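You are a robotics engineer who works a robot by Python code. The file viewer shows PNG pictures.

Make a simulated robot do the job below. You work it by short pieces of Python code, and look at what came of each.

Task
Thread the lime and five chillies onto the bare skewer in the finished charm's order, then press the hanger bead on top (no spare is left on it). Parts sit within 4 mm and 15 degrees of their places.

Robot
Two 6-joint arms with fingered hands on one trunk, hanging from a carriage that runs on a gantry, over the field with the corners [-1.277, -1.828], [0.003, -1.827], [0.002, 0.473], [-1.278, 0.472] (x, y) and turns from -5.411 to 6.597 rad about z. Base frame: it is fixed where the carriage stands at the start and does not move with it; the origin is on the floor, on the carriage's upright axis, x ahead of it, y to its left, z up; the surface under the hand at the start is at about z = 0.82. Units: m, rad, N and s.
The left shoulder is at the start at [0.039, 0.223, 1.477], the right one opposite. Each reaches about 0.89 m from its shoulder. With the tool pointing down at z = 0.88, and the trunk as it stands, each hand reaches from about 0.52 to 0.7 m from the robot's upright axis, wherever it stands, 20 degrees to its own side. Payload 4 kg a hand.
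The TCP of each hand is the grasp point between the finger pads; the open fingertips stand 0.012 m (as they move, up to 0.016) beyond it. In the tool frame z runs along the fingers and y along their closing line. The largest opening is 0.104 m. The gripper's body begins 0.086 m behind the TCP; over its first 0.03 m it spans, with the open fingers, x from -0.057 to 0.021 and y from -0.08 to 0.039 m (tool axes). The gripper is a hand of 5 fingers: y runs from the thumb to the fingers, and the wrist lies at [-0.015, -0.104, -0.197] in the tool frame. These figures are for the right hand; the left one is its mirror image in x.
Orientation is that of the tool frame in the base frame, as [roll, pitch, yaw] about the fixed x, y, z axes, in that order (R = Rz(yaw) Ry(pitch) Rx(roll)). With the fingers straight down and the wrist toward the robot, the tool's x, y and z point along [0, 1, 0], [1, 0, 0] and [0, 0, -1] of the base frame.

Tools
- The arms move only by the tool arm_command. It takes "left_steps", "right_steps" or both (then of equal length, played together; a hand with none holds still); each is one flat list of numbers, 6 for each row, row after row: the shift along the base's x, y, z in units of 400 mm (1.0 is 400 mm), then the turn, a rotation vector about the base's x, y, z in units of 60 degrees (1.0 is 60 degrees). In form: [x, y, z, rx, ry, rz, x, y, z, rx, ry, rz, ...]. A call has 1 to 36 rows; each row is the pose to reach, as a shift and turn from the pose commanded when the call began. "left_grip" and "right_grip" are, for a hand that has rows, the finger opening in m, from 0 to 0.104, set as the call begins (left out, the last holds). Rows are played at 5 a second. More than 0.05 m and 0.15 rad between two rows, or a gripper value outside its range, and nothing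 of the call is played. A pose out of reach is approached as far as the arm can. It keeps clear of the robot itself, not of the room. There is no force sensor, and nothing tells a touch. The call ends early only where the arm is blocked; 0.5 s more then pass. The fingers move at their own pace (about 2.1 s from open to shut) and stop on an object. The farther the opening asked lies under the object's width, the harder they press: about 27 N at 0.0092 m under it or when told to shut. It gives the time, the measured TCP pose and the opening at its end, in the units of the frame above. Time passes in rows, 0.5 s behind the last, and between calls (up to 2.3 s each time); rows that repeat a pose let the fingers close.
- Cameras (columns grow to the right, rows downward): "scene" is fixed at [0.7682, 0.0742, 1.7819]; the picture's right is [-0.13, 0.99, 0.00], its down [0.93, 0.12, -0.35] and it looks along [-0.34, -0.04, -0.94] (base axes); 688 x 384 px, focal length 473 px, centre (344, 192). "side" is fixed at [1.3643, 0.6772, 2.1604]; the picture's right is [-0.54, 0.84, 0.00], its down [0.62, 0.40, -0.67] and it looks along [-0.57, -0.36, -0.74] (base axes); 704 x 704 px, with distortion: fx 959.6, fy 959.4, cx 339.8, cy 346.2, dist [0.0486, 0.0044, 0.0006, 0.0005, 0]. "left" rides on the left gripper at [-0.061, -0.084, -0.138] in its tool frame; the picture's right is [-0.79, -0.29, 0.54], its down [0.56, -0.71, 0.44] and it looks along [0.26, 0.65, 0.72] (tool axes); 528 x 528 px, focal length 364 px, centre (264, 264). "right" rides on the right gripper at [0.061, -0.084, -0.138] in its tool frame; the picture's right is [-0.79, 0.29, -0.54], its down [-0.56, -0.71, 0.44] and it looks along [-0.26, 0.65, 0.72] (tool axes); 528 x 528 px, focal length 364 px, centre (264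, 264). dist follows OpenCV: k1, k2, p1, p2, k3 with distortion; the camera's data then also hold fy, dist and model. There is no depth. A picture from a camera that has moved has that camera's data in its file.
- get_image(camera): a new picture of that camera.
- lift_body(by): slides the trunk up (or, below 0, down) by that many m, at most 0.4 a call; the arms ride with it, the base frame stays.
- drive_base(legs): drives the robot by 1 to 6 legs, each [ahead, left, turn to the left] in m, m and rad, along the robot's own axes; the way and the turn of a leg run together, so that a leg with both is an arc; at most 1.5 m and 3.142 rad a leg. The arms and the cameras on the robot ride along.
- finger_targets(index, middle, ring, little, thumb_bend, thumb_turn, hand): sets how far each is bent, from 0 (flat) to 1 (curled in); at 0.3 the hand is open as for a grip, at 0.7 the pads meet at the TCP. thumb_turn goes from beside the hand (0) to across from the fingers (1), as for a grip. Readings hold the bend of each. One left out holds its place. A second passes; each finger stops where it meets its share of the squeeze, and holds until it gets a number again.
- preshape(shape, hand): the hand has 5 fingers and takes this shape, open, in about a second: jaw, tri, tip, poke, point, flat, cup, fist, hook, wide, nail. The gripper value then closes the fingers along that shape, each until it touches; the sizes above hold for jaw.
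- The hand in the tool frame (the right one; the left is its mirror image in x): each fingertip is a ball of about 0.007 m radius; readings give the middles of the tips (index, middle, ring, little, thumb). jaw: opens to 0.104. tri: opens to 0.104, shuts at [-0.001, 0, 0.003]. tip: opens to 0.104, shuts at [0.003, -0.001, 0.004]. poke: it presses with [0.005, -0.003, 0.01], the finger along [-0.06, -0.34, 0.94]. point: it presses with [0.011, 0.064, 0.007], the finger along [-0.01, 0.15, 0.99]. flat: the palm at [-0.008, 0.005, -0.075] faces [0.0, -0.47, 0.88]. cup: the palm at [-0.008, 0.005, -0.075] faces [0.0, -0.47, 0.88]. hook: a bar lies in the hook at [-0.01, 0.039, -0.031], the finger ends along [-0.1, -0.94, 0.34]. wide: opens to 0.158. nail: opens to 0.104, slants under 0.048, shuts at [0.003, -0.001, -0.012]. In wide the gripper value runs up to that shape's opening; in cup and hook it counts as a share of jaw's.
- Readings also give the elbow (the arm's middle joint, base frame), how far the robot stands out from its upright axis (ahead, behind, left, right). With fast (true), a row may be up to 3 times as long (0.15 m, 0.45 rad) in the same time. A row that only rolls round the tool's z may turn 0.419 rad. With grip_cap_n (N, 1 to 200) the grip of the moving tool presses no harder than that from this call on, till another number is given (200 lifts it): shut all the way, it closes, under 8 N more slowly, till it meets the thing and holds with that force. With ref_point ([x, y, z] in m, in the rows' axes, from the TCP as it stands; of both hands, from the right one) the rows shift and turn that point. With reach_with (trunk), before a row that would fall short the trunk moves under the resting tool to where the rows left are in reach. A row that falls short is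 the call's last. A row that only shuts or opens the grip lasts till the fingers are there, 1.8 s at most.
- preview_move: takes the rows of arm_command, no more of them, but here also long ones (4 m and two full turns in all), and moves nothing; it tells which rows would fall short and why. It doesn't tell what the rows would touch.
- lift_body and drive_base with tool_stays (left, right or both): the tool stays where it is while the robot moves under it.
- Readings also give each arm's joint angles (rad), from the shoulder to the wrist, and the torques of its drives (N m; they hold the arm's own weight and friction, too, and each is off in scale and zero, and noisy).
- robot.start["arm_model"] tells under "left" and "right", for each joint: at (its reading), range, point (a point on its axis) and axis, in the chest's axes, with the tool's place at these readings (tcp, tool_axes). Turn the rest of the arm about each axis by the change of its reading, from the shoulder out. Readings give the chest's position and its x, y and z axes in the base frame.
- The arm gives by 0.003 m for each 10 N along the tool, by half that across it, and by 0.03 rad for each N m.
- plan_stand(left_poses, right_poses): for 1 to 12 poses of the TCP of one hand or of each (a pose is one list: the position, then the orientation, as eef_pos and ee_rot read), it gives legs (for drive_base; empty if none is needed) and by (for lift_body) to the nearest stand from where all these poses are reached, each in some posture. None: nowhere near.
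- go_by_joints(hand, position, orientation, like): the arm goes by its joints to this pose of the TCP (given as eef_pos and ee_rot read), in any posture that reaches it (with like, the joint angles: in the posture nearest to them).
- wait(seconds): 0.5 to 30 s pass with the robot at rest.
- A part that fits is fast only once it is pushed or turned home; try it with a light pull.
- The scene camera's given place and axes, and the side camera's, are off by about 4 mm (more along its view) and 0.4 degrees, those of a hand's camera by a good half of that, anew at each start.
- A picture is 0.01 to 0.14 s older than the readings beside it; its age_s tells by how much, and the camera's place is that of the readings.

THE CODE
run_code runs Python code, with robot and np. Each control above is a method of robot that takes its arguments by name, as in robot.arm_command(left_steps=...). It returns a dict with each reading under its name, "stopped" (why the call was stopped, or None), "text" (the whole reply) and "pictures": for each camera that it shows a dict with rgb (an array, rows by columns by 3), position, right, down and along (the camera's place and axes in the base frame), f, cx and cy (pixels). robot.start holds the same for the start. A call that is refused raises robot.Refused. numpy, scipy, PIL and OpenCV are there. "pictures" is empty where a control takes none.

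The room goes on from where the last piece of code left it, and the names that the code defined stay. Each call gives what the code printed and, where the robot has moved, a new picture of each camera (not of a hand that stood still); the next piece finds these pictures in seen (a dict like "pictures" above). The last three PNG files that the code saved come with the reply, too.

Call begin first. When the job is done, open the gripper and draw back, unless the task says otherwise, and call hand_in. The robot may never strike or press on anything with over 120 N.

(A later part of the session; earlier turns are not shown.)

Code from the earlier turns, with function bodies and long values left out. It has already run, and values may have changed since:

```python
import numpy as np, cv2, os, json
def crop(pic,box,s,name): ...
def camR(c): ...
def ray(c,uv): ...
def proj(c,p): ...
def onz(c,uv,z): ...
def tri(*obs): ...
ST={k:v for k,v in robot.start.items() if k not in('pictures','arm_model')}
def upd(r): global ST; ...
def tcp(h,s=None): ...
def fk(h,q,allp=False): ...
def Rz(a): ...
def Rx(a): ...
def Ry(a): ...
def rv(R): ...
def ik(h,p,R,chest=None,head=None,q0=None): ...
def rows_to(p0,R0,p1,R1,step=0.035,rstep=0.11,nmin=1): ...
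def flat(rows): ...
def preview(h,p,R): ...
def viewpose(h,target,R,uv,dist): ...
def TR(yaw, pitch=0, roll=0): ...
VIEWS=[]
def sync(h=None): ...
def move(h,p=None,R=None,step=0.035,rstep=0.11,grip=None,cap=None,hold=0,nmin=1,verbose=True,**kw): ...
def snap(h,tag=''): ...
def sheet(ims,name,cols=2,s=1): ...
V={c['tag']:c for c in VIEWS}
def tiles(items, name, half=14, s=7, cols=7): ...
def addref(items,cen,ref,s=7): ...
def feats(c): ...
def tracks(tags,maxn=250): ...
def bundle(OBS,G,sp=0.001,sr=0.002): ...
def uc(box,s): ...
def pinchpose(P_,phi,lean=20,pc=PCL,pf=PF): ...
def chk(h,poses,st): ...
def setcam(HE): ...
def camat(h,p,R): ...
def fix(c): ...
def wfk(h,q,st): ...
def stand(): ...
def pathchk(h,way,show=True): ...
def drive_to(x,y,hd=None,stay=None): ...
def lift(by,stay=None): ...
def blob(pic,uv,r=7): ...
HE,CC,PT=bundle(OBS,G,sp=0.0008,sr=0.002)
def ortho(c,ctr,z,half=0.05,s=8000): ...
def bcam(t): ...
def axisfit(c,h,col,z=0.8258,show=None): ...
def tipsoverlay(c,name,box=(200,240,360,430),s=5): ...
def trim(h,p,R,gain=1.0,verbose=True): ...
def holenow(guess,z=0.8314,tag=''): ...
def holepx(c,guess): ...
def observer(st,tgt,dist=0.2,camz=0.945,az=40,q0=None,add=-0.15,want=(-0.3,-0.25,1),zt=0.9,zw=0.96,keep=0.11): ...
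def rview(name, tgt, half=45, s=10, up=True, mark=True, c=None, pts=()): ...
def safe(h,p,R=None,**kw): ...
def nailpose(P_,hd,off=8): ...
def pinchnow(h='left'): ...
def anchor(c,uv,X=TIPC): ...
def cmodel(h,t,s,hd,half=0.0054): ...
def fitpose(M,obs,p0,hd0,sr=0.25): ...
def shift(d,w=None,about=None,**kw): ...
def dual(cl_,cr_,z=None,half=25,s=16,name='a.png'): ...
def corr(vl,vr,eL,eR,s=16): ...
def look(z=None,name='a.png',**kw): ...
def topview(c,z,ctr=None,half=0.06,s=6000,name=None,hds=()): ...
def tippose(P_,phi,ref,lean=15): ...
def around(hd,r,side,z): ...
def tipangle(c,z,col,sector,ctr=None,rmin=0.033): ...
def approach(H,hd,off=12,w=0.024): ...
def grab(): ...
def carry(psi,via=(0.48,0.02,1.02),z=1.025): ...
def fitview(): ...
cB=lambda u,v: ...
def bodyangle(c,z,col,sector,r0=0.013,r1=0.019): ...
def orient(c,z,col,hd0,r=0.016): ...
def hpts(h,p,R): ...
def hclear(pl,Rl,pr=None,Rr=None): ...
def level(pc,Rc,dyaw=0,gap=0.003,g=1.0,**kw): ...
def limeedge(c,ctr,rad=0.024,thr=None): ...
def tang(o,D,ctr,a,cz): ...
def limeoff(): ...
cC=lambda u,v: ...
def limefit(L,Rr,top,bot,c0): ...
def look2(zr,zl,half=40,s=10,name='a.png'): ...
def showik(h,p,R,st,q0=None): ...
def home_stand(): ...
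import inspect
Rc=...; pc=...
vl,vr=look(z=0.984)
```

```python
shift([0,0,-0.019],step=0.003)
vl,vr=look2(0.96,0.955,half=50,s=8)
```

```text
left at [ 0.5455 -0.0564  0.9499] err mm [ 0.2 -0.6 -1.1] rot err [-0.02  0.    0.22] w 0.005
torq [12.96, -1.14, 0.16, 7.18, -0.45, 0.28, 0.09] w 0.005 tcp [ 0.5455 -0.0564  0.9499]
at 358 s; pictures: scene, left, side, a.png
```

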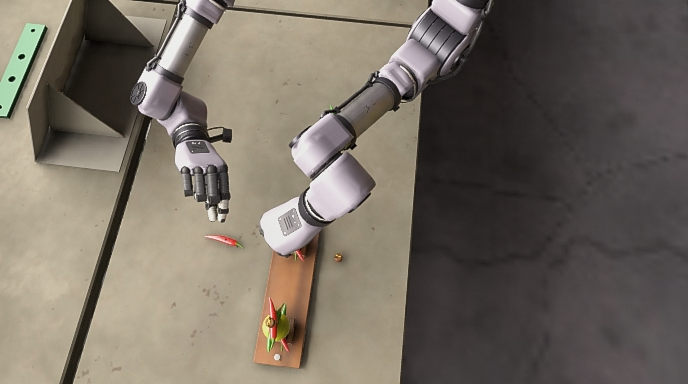

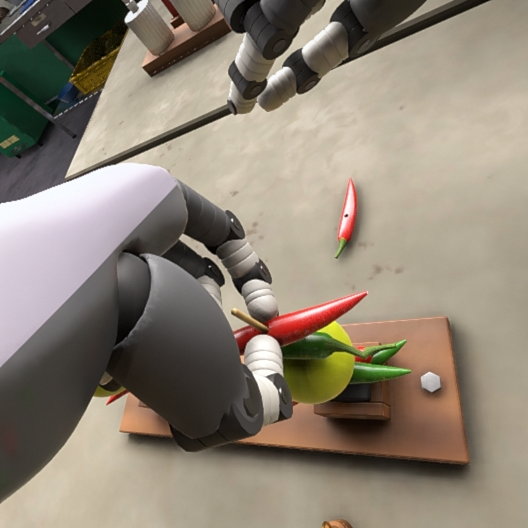

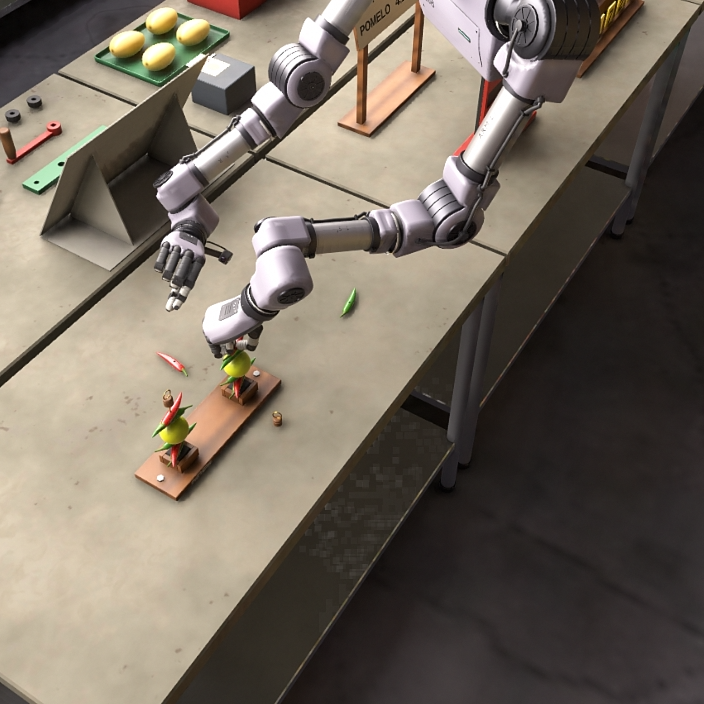

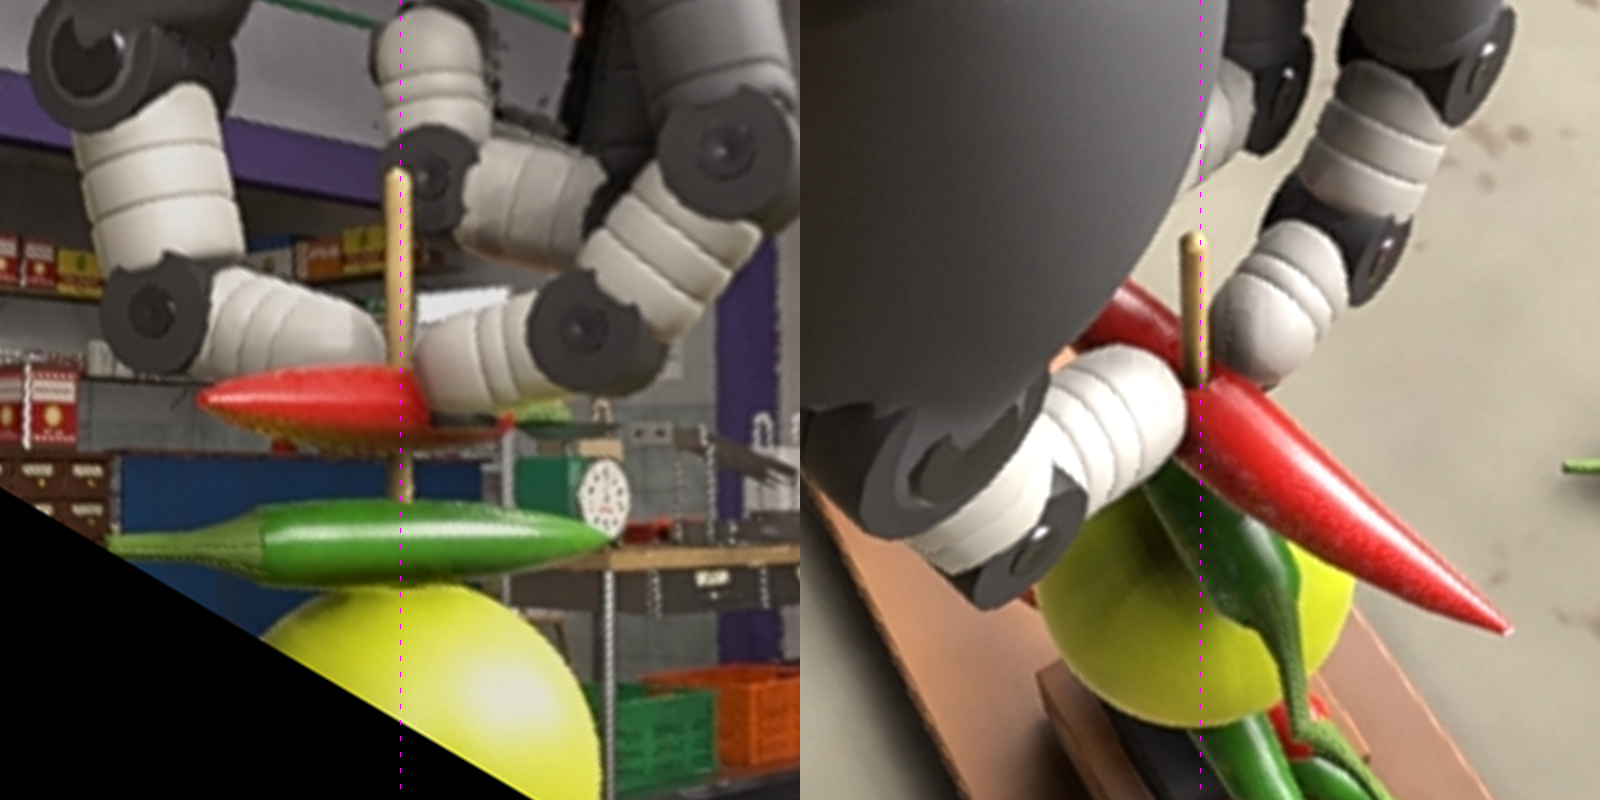

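```python
shift([0,0,-0.0055],step=0.002)
vl,vr=look2(0.955,0.955,half=50,s=8)
cl_=VIEWS[-2];cc=fix(cl_)
o=topview(cc,0.953,hds=[10.8],name='b.png')
```

```text
left at [ 0.5457 -0.0571  0.9443] err mm [ 0.4 -1.3 -1.2] rot err [0.08 0.06 0.22] w 0.005
torq [13.2, -1.24, -0.04, 7.42, -0.46, 0.33, 0.07] w 0.005 tcp [ 0.5457 -0.0571  0.9443]
at 359 s; pictures: scene, left, side, a.png, b.png
```

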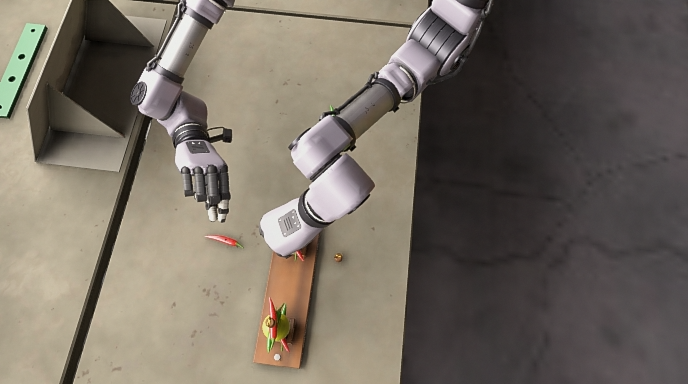

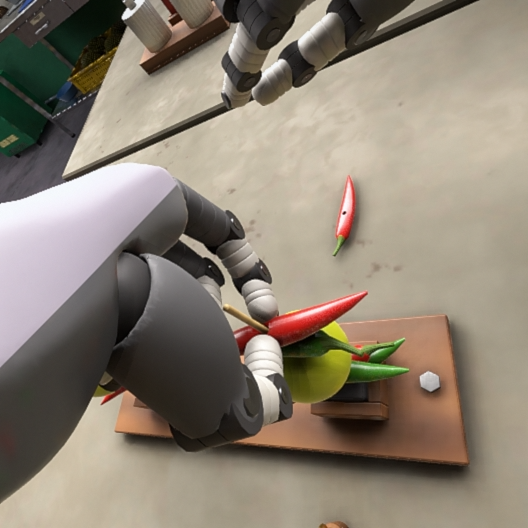

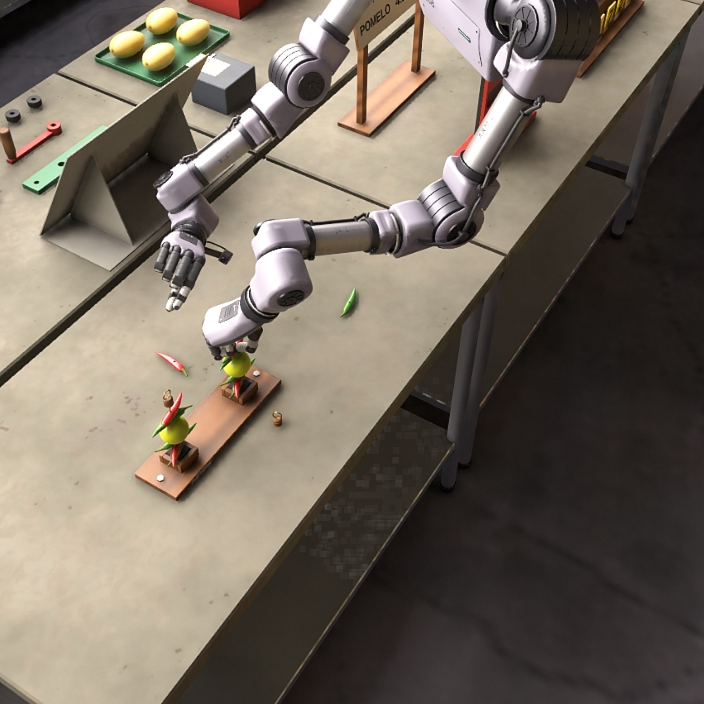

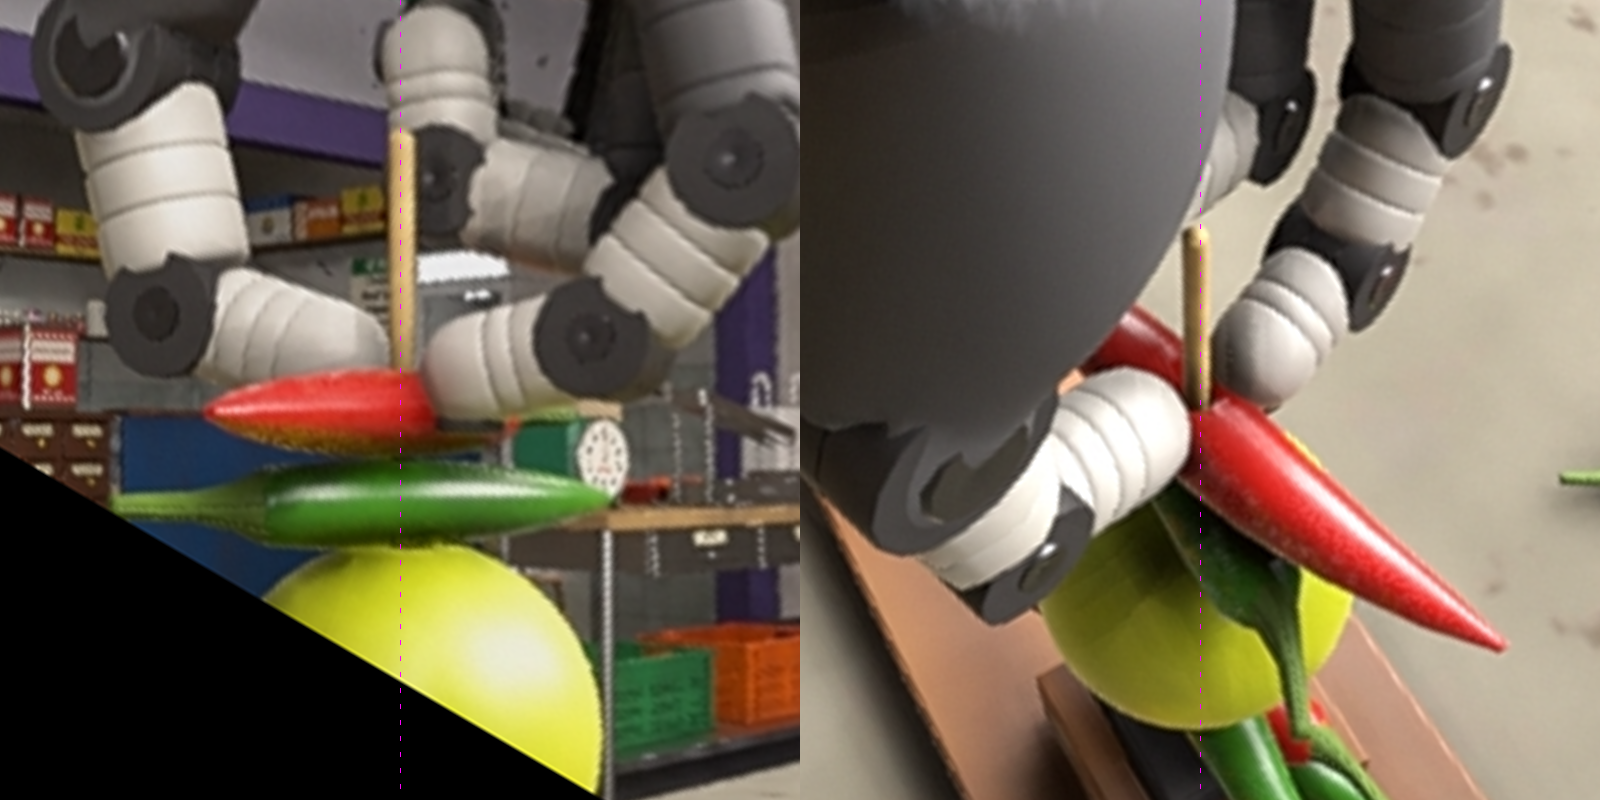

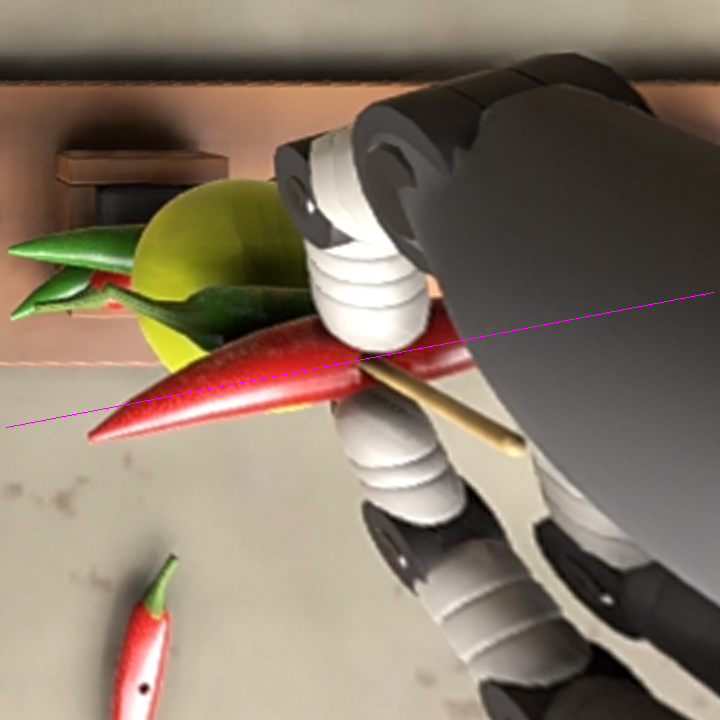

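```python
shift([0,0,-0.0007],step=0.002)
move('left',grip=0.022,hold=6)
vl,vr=look2(0.955,0.955,half=50,s=8,name='b.png')
shift([0,0,0.075],step=0.01)
vl,vr=look2(0.955,0.955,half=50,s=8)
cc=fix(VIEWS[-2]);o=topview(cc,0.953,hds=[10.8],name='c.png')
```

```text
left at [ 0.5458 -0.0573  0.9446] err mm [ 0.5 -1.5 -0.2] rot err [-0.02  0.    0.22] w 0.005
left at [ 0.5459 -0.0573  0.9447] err mm [ 0.6 -1.5 -0.1] rot err [-0.02  0.    0.22] w 0.0219
torq [12.64, -0.87, 0.27, 6.97, -0.38, 0.32, 0.11] w 0.0219 tcp [ 0.5459 -0.0573  0.9447]
left at [ 0.5452 -0.0556  1.0194] err mm [-0.1  0.2 -0.4] rot err [-0.02  0.    0.22] w 0.0219
torq [13.24, -1.54, 0.0, 6.78, -0.42, 0.22, 0.13] w 0.0219 tcp [ 0.5452 -0.0556  1.0194]
at 364 s; pictures: scene, left, side, b.png, a.png, c.png
```

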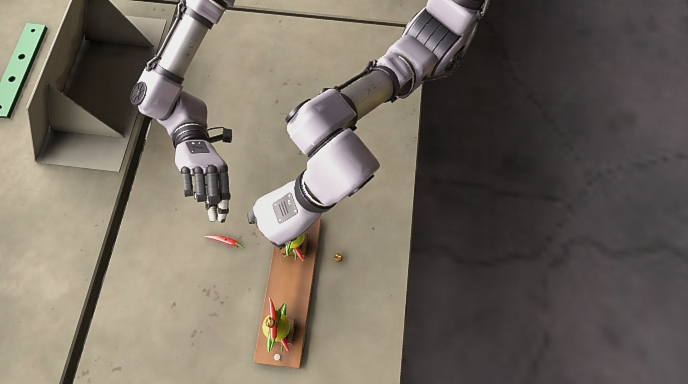

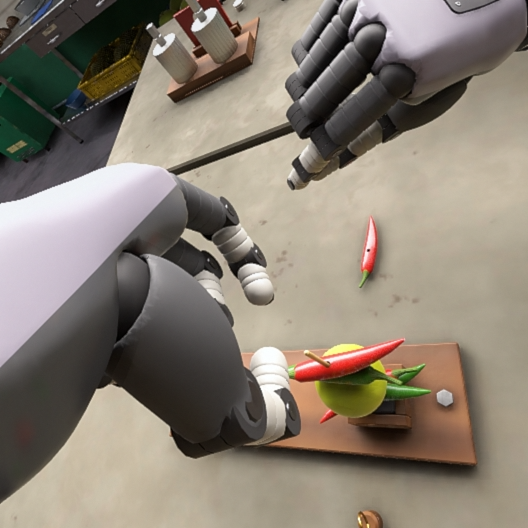

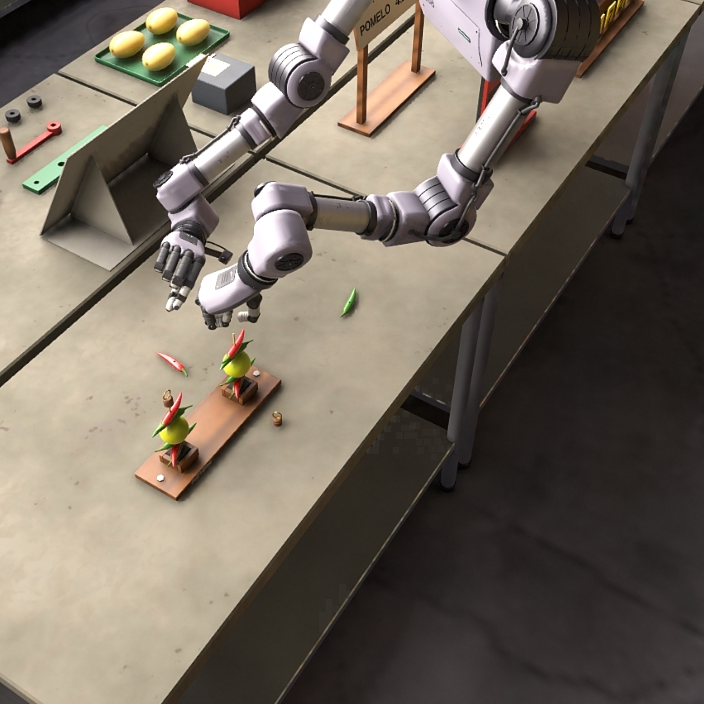

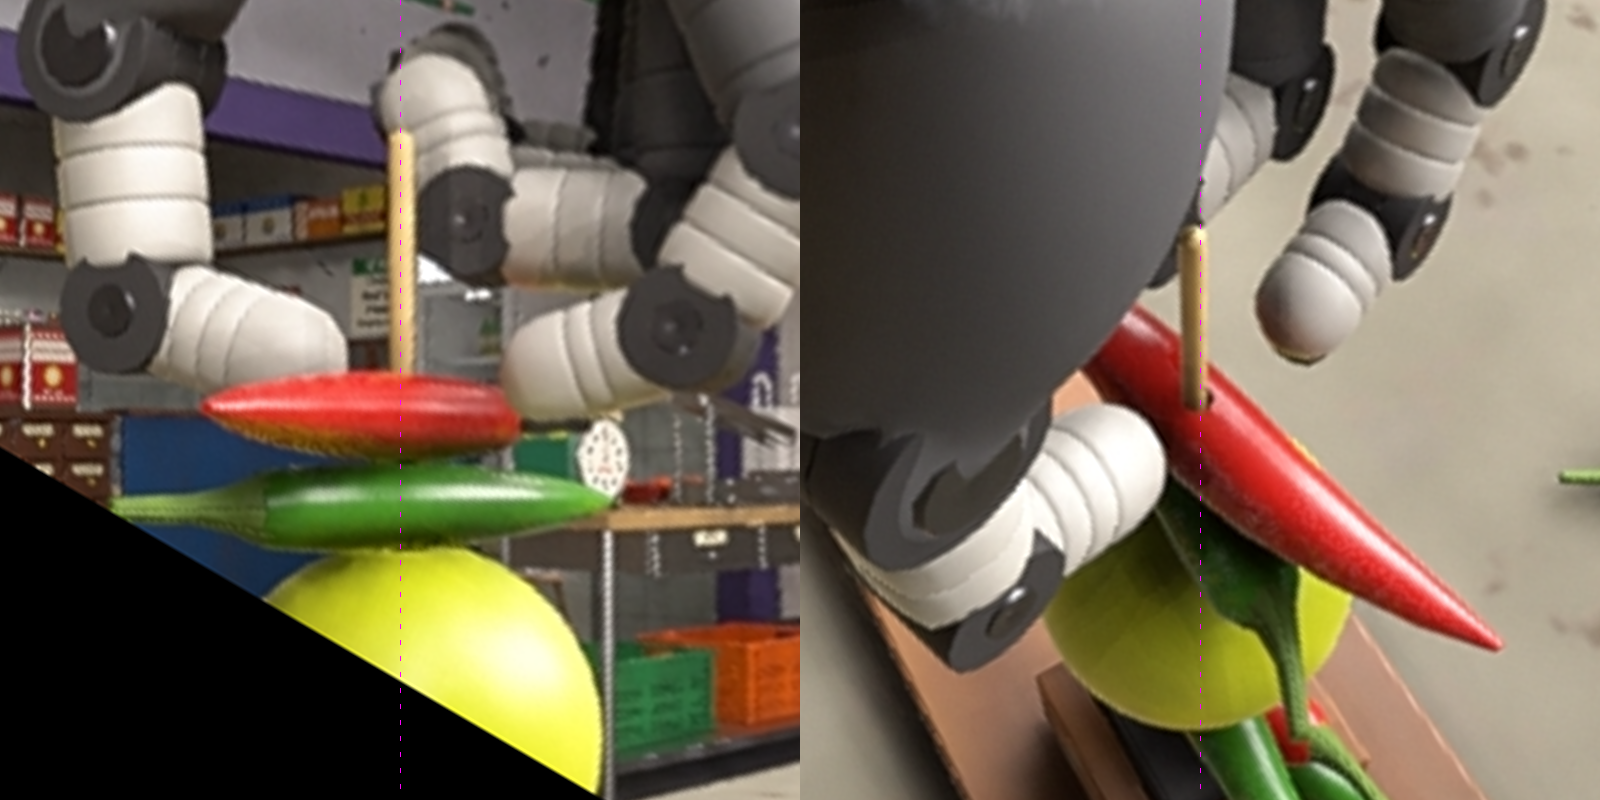

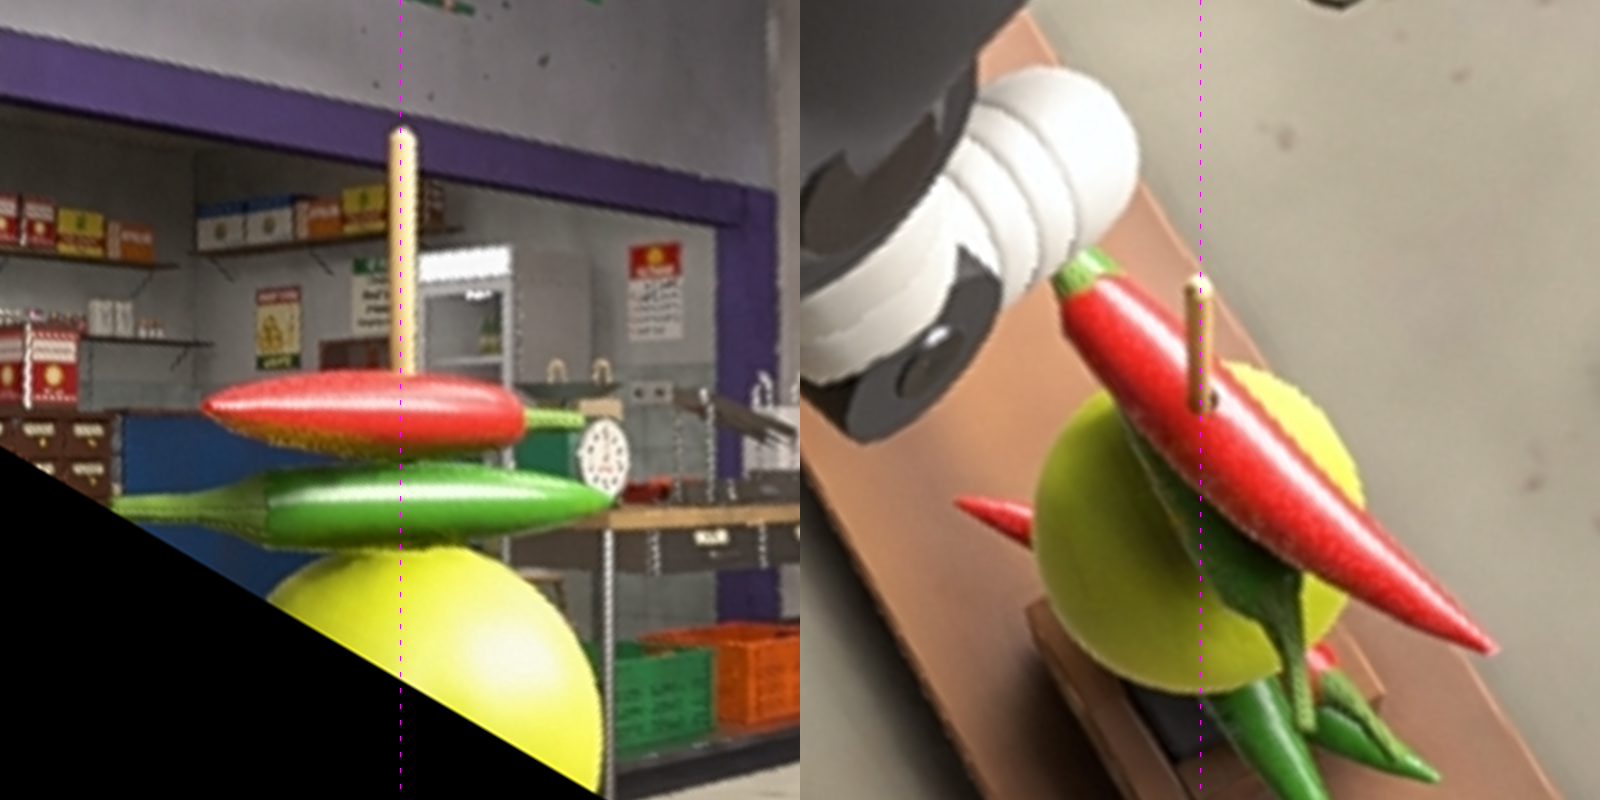

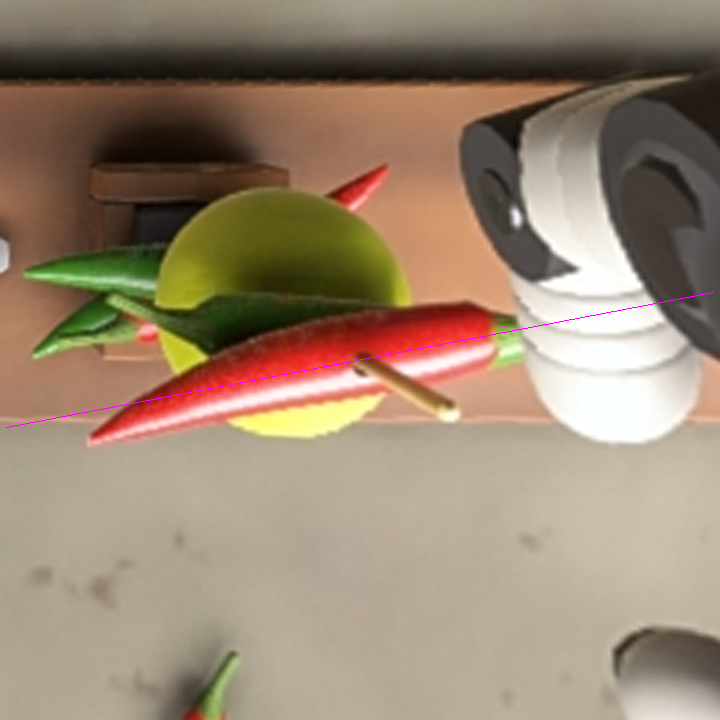

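```python
cr_=VIEWS[-1];print(cr_['name'],fix(cr_)['position'])
print(list(V.keys()));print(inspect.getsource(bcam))
MB=np.array([0.713,-0.056,0.985])
ims=[rview(None,MB,40,10,c=cr_,mark=False)['im']]
for t in ['v2','m1','o1']:
    c=bcam(t);print(t,c['position'],np.linalg.norm(c['position']-MB))
    c=dict(c);c.pop('tcp',None);ims.append(rview(None,MB,40,10,c=c,mark=False)['im'])
sheet(ims,'a.png')
```

```text
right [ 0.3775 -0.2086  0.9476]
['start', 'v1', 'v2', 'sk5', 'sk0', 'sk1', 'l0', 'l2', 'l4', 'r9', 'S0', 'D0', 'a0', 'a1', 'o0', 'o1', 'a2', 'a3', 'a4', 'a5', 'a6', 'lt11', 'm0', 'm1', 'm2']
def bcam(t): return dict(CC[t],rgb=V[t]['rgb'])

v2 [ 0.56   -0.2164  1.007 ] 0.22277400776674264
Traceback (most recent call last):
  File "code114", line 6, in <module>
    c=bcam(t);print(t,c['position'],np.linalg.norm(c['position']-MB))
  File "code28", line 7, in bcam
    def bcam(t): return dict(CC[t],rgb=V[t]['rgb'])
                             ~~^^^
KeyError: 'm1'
at 364 s; pictures: none, as the robot has not moved
```

```python
def gc(t):
    c=bcam(t) if t in CC else fix(V[t]);c=dict(c);c.pop('tcp',None);c.pop('st',None);return c
for t in V:
    try:
        c=gc(t);print(t,c['position'],round(np.linalg.norm(c['position']-MB),3),proj(c,MB).round())
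    except Exception as e: print(t,e)
ims=[rview(None,MB,40,10,c=cr_,mark=False)['im']]
for t in ['v2','m1','o1']: ims.append(rview(None,MB,40,10,c=gc(t),mark=False)['im'])
sheet(ims,'a.png')
```

```text
start [ 0.5336 -0.1282  1.2831] 0.355 [ 69. 220.]
v1 [ 0.5427 -0.2292  1.1366] 0.286 [ 58. 328.]
v2 [ 0.56   -0.2164  1.007 ] 0.223 [158. 169.]
sk5 [ 0.4245 -0.2148  1.0223] 0.331 [299. 279.]
sk0 [ 0.4544 -0.2378  1.1138] 0.341 [319. 274.]
sk1 [ 0.4921 -0.1879  1.1795] 0.322 [355. 351.]
l0 [0.4459 0.1755 1.1553] 0.392 [247. 268.]
l2 [0.3992 0.1402 1.0251] 0.372 [243. 267.]
l4 [0.4726 0.19   1.0047] 0.345 [215. 303.]
r9 [ 0.4892 -0.2284  1.1858] 0.347 [346. 313.]
S0 [0.7677 0.0744 1.7874] 0.815 [270. 323.]
D0 [1.364  0.6769 2.1607] 1.531 [168. 402.]
a0 [0.431  0.0535 1.2139] 0.379 [122. 288.]
a1 [0.3475 0.1082 1.1001] 0.417 [-78. 134.]
o0 [ 0.2893 -0.2328  1.0966] 0.472 [182. 281.]
o1 [ 0.3802 -0.1923  0.9467] 0.362 [170. 288.]
a2 [0.3485 0.107  1.0902] 0.413 [-91. 124.]
a3 [0.4152 0.1005 1.0686] 0.347 [-71.  98.]
a4 [0.368  0.1229 1.0331] 0.392 [-61.  93.]
a5 [0.343  0.0513 1.042 ] 0.389 [-10.  26.]
a6 [0.3734 0.1055 1.0346] 0.379 [-156.   47.]
lt11 [0.4372 0.1538 1.173 ] 0.394 [229. 224.]
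m0 [0.4642 0.0659 1.1796] 0.339 [171. 276.]
m1 [0.5349 0.1001 1.1108] 0.268 [270.  94.]
m2 [0.5915 0.0386 1.0395] 0.163 [378. -82.]
at 364 s; pictures: a.png
```

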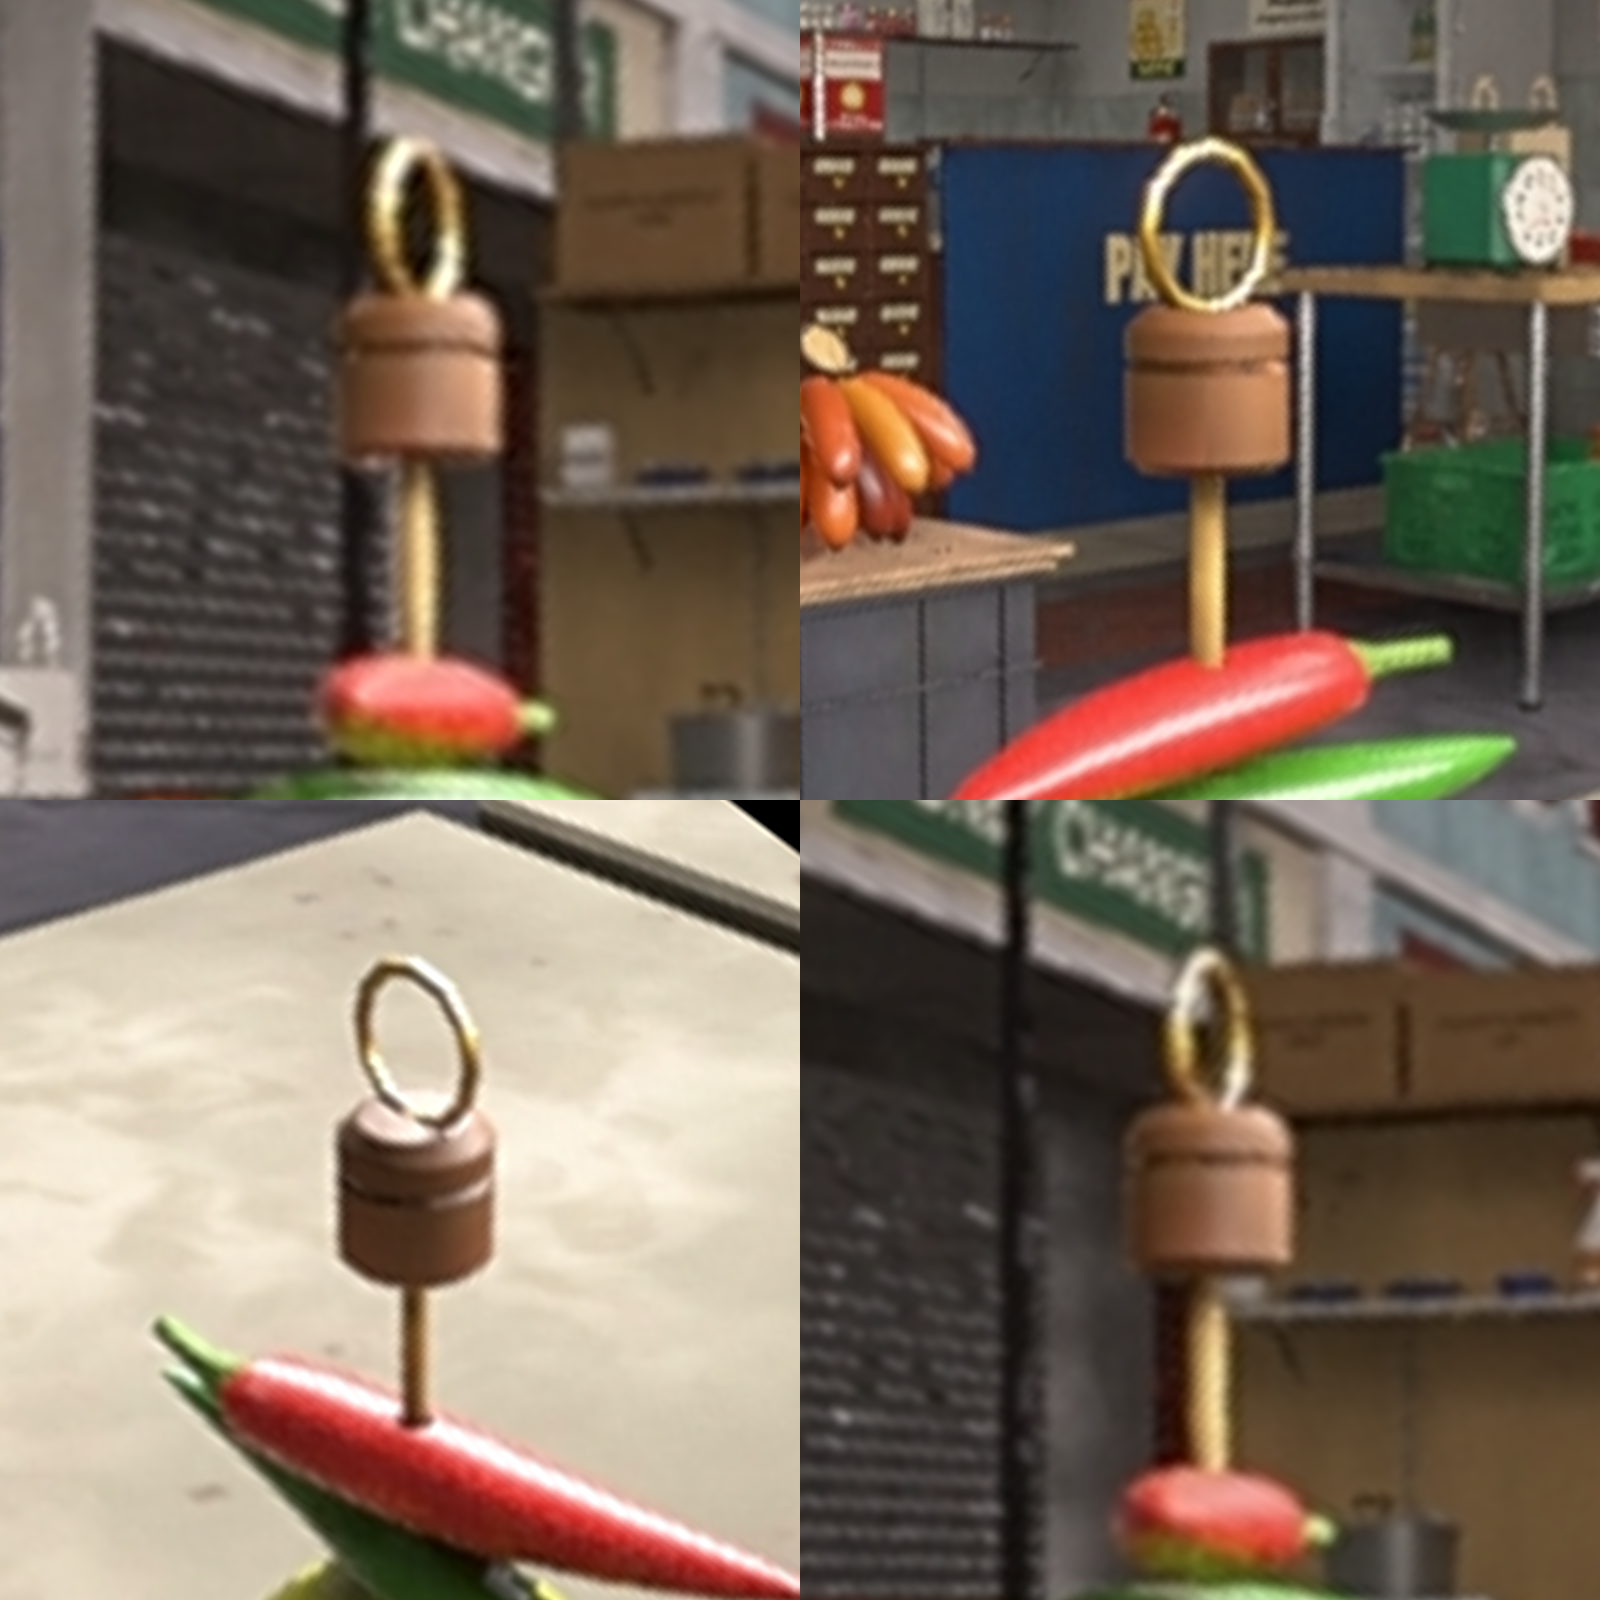

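```python
safe('left',[0.56,0.04,1.03],TR(-45,0,0))
r=upd(robot.preshape(shape='tri',hand='left'));sync('left')
safe('left',[0.575,0.085,0.96],TR(-30,0,0),grip=0.04)
b1=snap('left','b1')
safe('left',[0.575,0.075,0.885],TR(-25,0,0))
b2=snap('left','b2');print(ST['left_fingertips'],ST['left_width'])
B0=np.array([0.558,0.033,0.835])
sheet([rview(None,B0,30,13,c=b1,mark=False)['im'],rview(None,B0,30,13,c=b2,mark=False)['im']],'a.png')
```

```text
left at [0.5584 0.0397 1.0297] err mm [-1.6 -0.3 -0.3] rot err [-0.35 -0.19  0.03] w 0.0223
left at [0.5772 0.0855 0.96  ] err mm [2.2 0.5 0. ] rot err [ 0.1   0.18 -0.13] w 0.0512
left at [0.5764 0.073  0.8846] err mm [ 1.4 -2.  -0.4] rot err [0.06 0.26 0.09] w 0.0399
[[-0.0077, 0.0269, 0.0034], [0.0095, 0.0269, 0.0041], [0.0253, -0.0068, -0.0544], [0.0421, -0.0093, -0.0622], [-0.0006, -0.0289, 0.003]] 0.0399
at 369 s; pictures: scene, left, side, a.png
```

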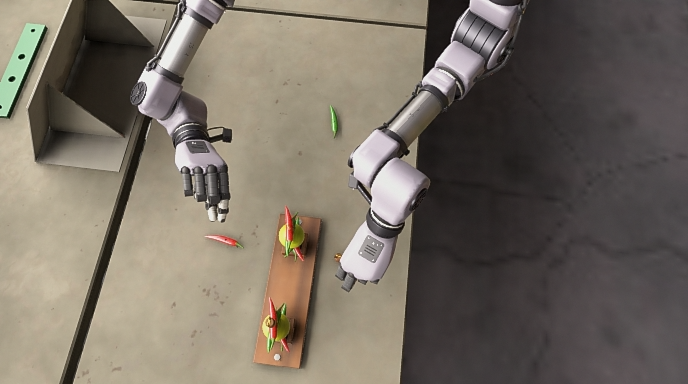

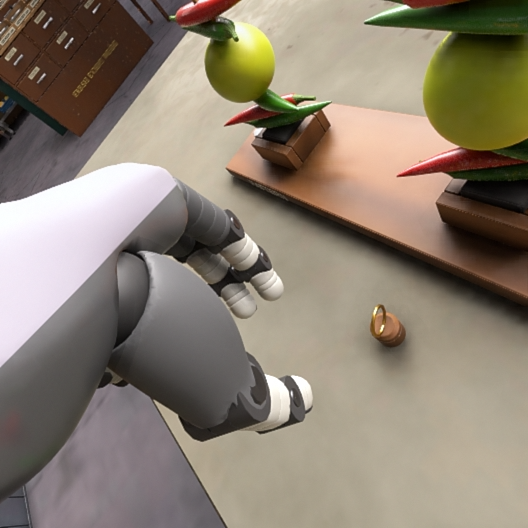

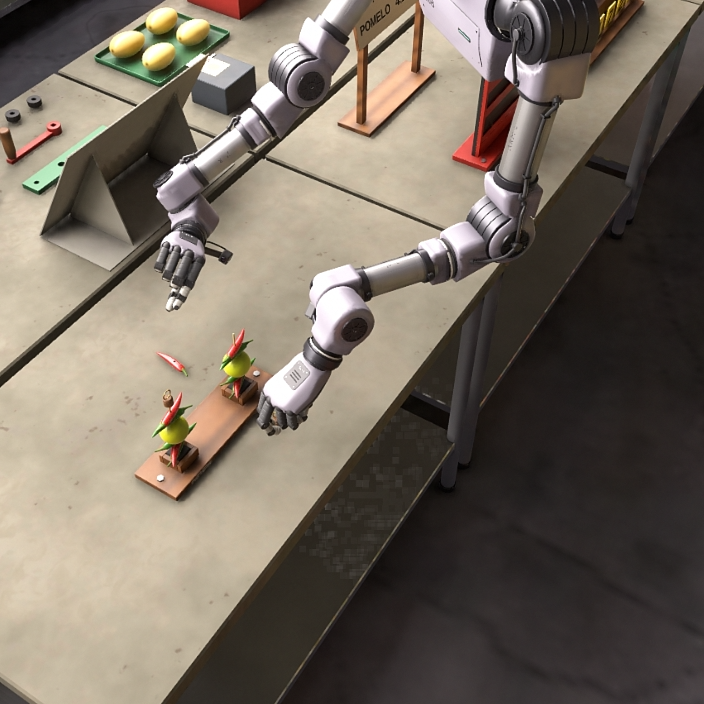

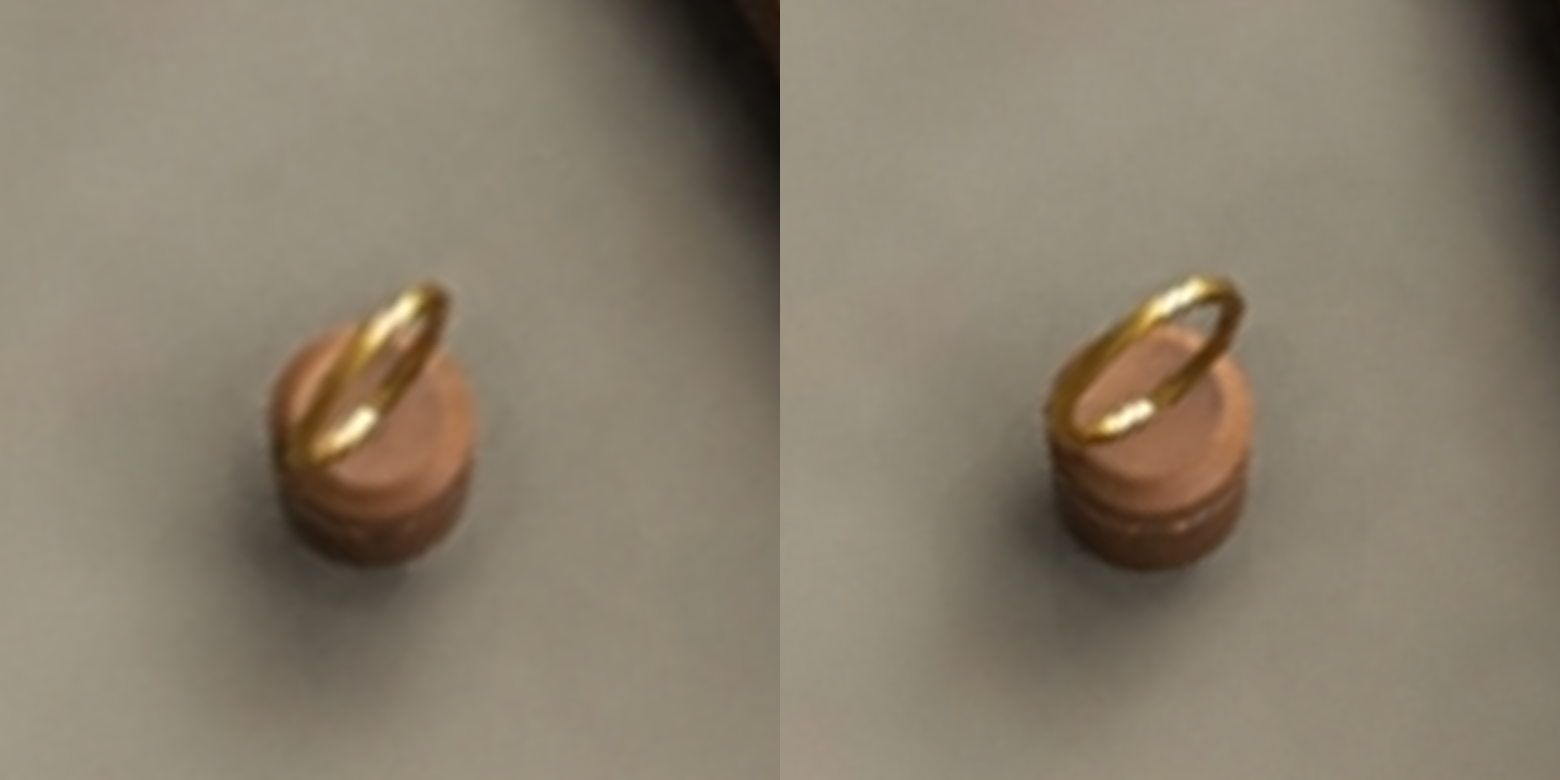

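```python
th=np.linspace(0,2*np.pi,49)
def beadcurves(P,hd,Rb=np.eye(3)):
    cs=[np.c_[r*np.cos(th),r*np.sin(th),np.full(49,z)] for r,z in[(0.008,0.0005),(0.008,0.014),(0.0055,0.016)]]
    cs.append(np.c_[0.008*np.cos(th),0*th,0.0242+0.008*np.sin(th)])
    R=Rb@Rz(np.radians(hd));return [c@R.T+P for c in cs]
def beadover(vc,P,hd,Rb=np.eye(3)):
    im=vc['im'].copy()
    for c in beadcurves(np.array(P),hd,Rb):
        for u in proj(vc,c): cv2.circle(im,(int(round(u[0])),int(round(u[1]))),1,(0,255,255),-1)
    return im
v1=rview(None,B0,20,20,c=b1,mark=False);v2=rview(None,B0,20,20,c=b2,mark=False)
va=rview(None,B0,30,13,c=b1,mark=False);vb=rview(None,B0,30,13,c=b2,mark=False)
t1=onz(va,(373,420),0.834);t2=onz(vb,(1150-780,420),0.834);print(t1,t2)
for v,a,b in[(va,(290,462),(438,292)),(vb,(1065-780,425),(1232-780,292))]:
    A=onz(v,a,0.8442);Bq=onz(v,b,0.8442);d=Bq-A;print((A+Bq)/2,np.linalg.norm(d),np.degrees(np.arctan2(d[1],d[0])))
BP=np.array([t2[0],t2[1],0.82])
m2=rview(None,MB+[0,0,0.008],20,20,c=gc('v2'),mark=False);m1=rview(None,MB+[0,0,0.008],20,20,c=gc('m1'),mark=False)
sheet([beadover(v1,BP,-68),beadover(v2,BP,-68),beadover(m2,[0.7128,-0.0572,0.9782],0),beadover(m1,[0.7128,-0.0572,0.9782],0)],'a.png')
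```

```text
[0.5567 0.0351 0.834 ] [0.5564 0.035  0.834 ]
[0.5569 0.0357 0.8442] 0.017358895474515922 -66.13977271169585
[0.5568 0.0349 0.8442] 0.016352018251140157 -62.76531362166801
at 369 s; pictures: a.png
```

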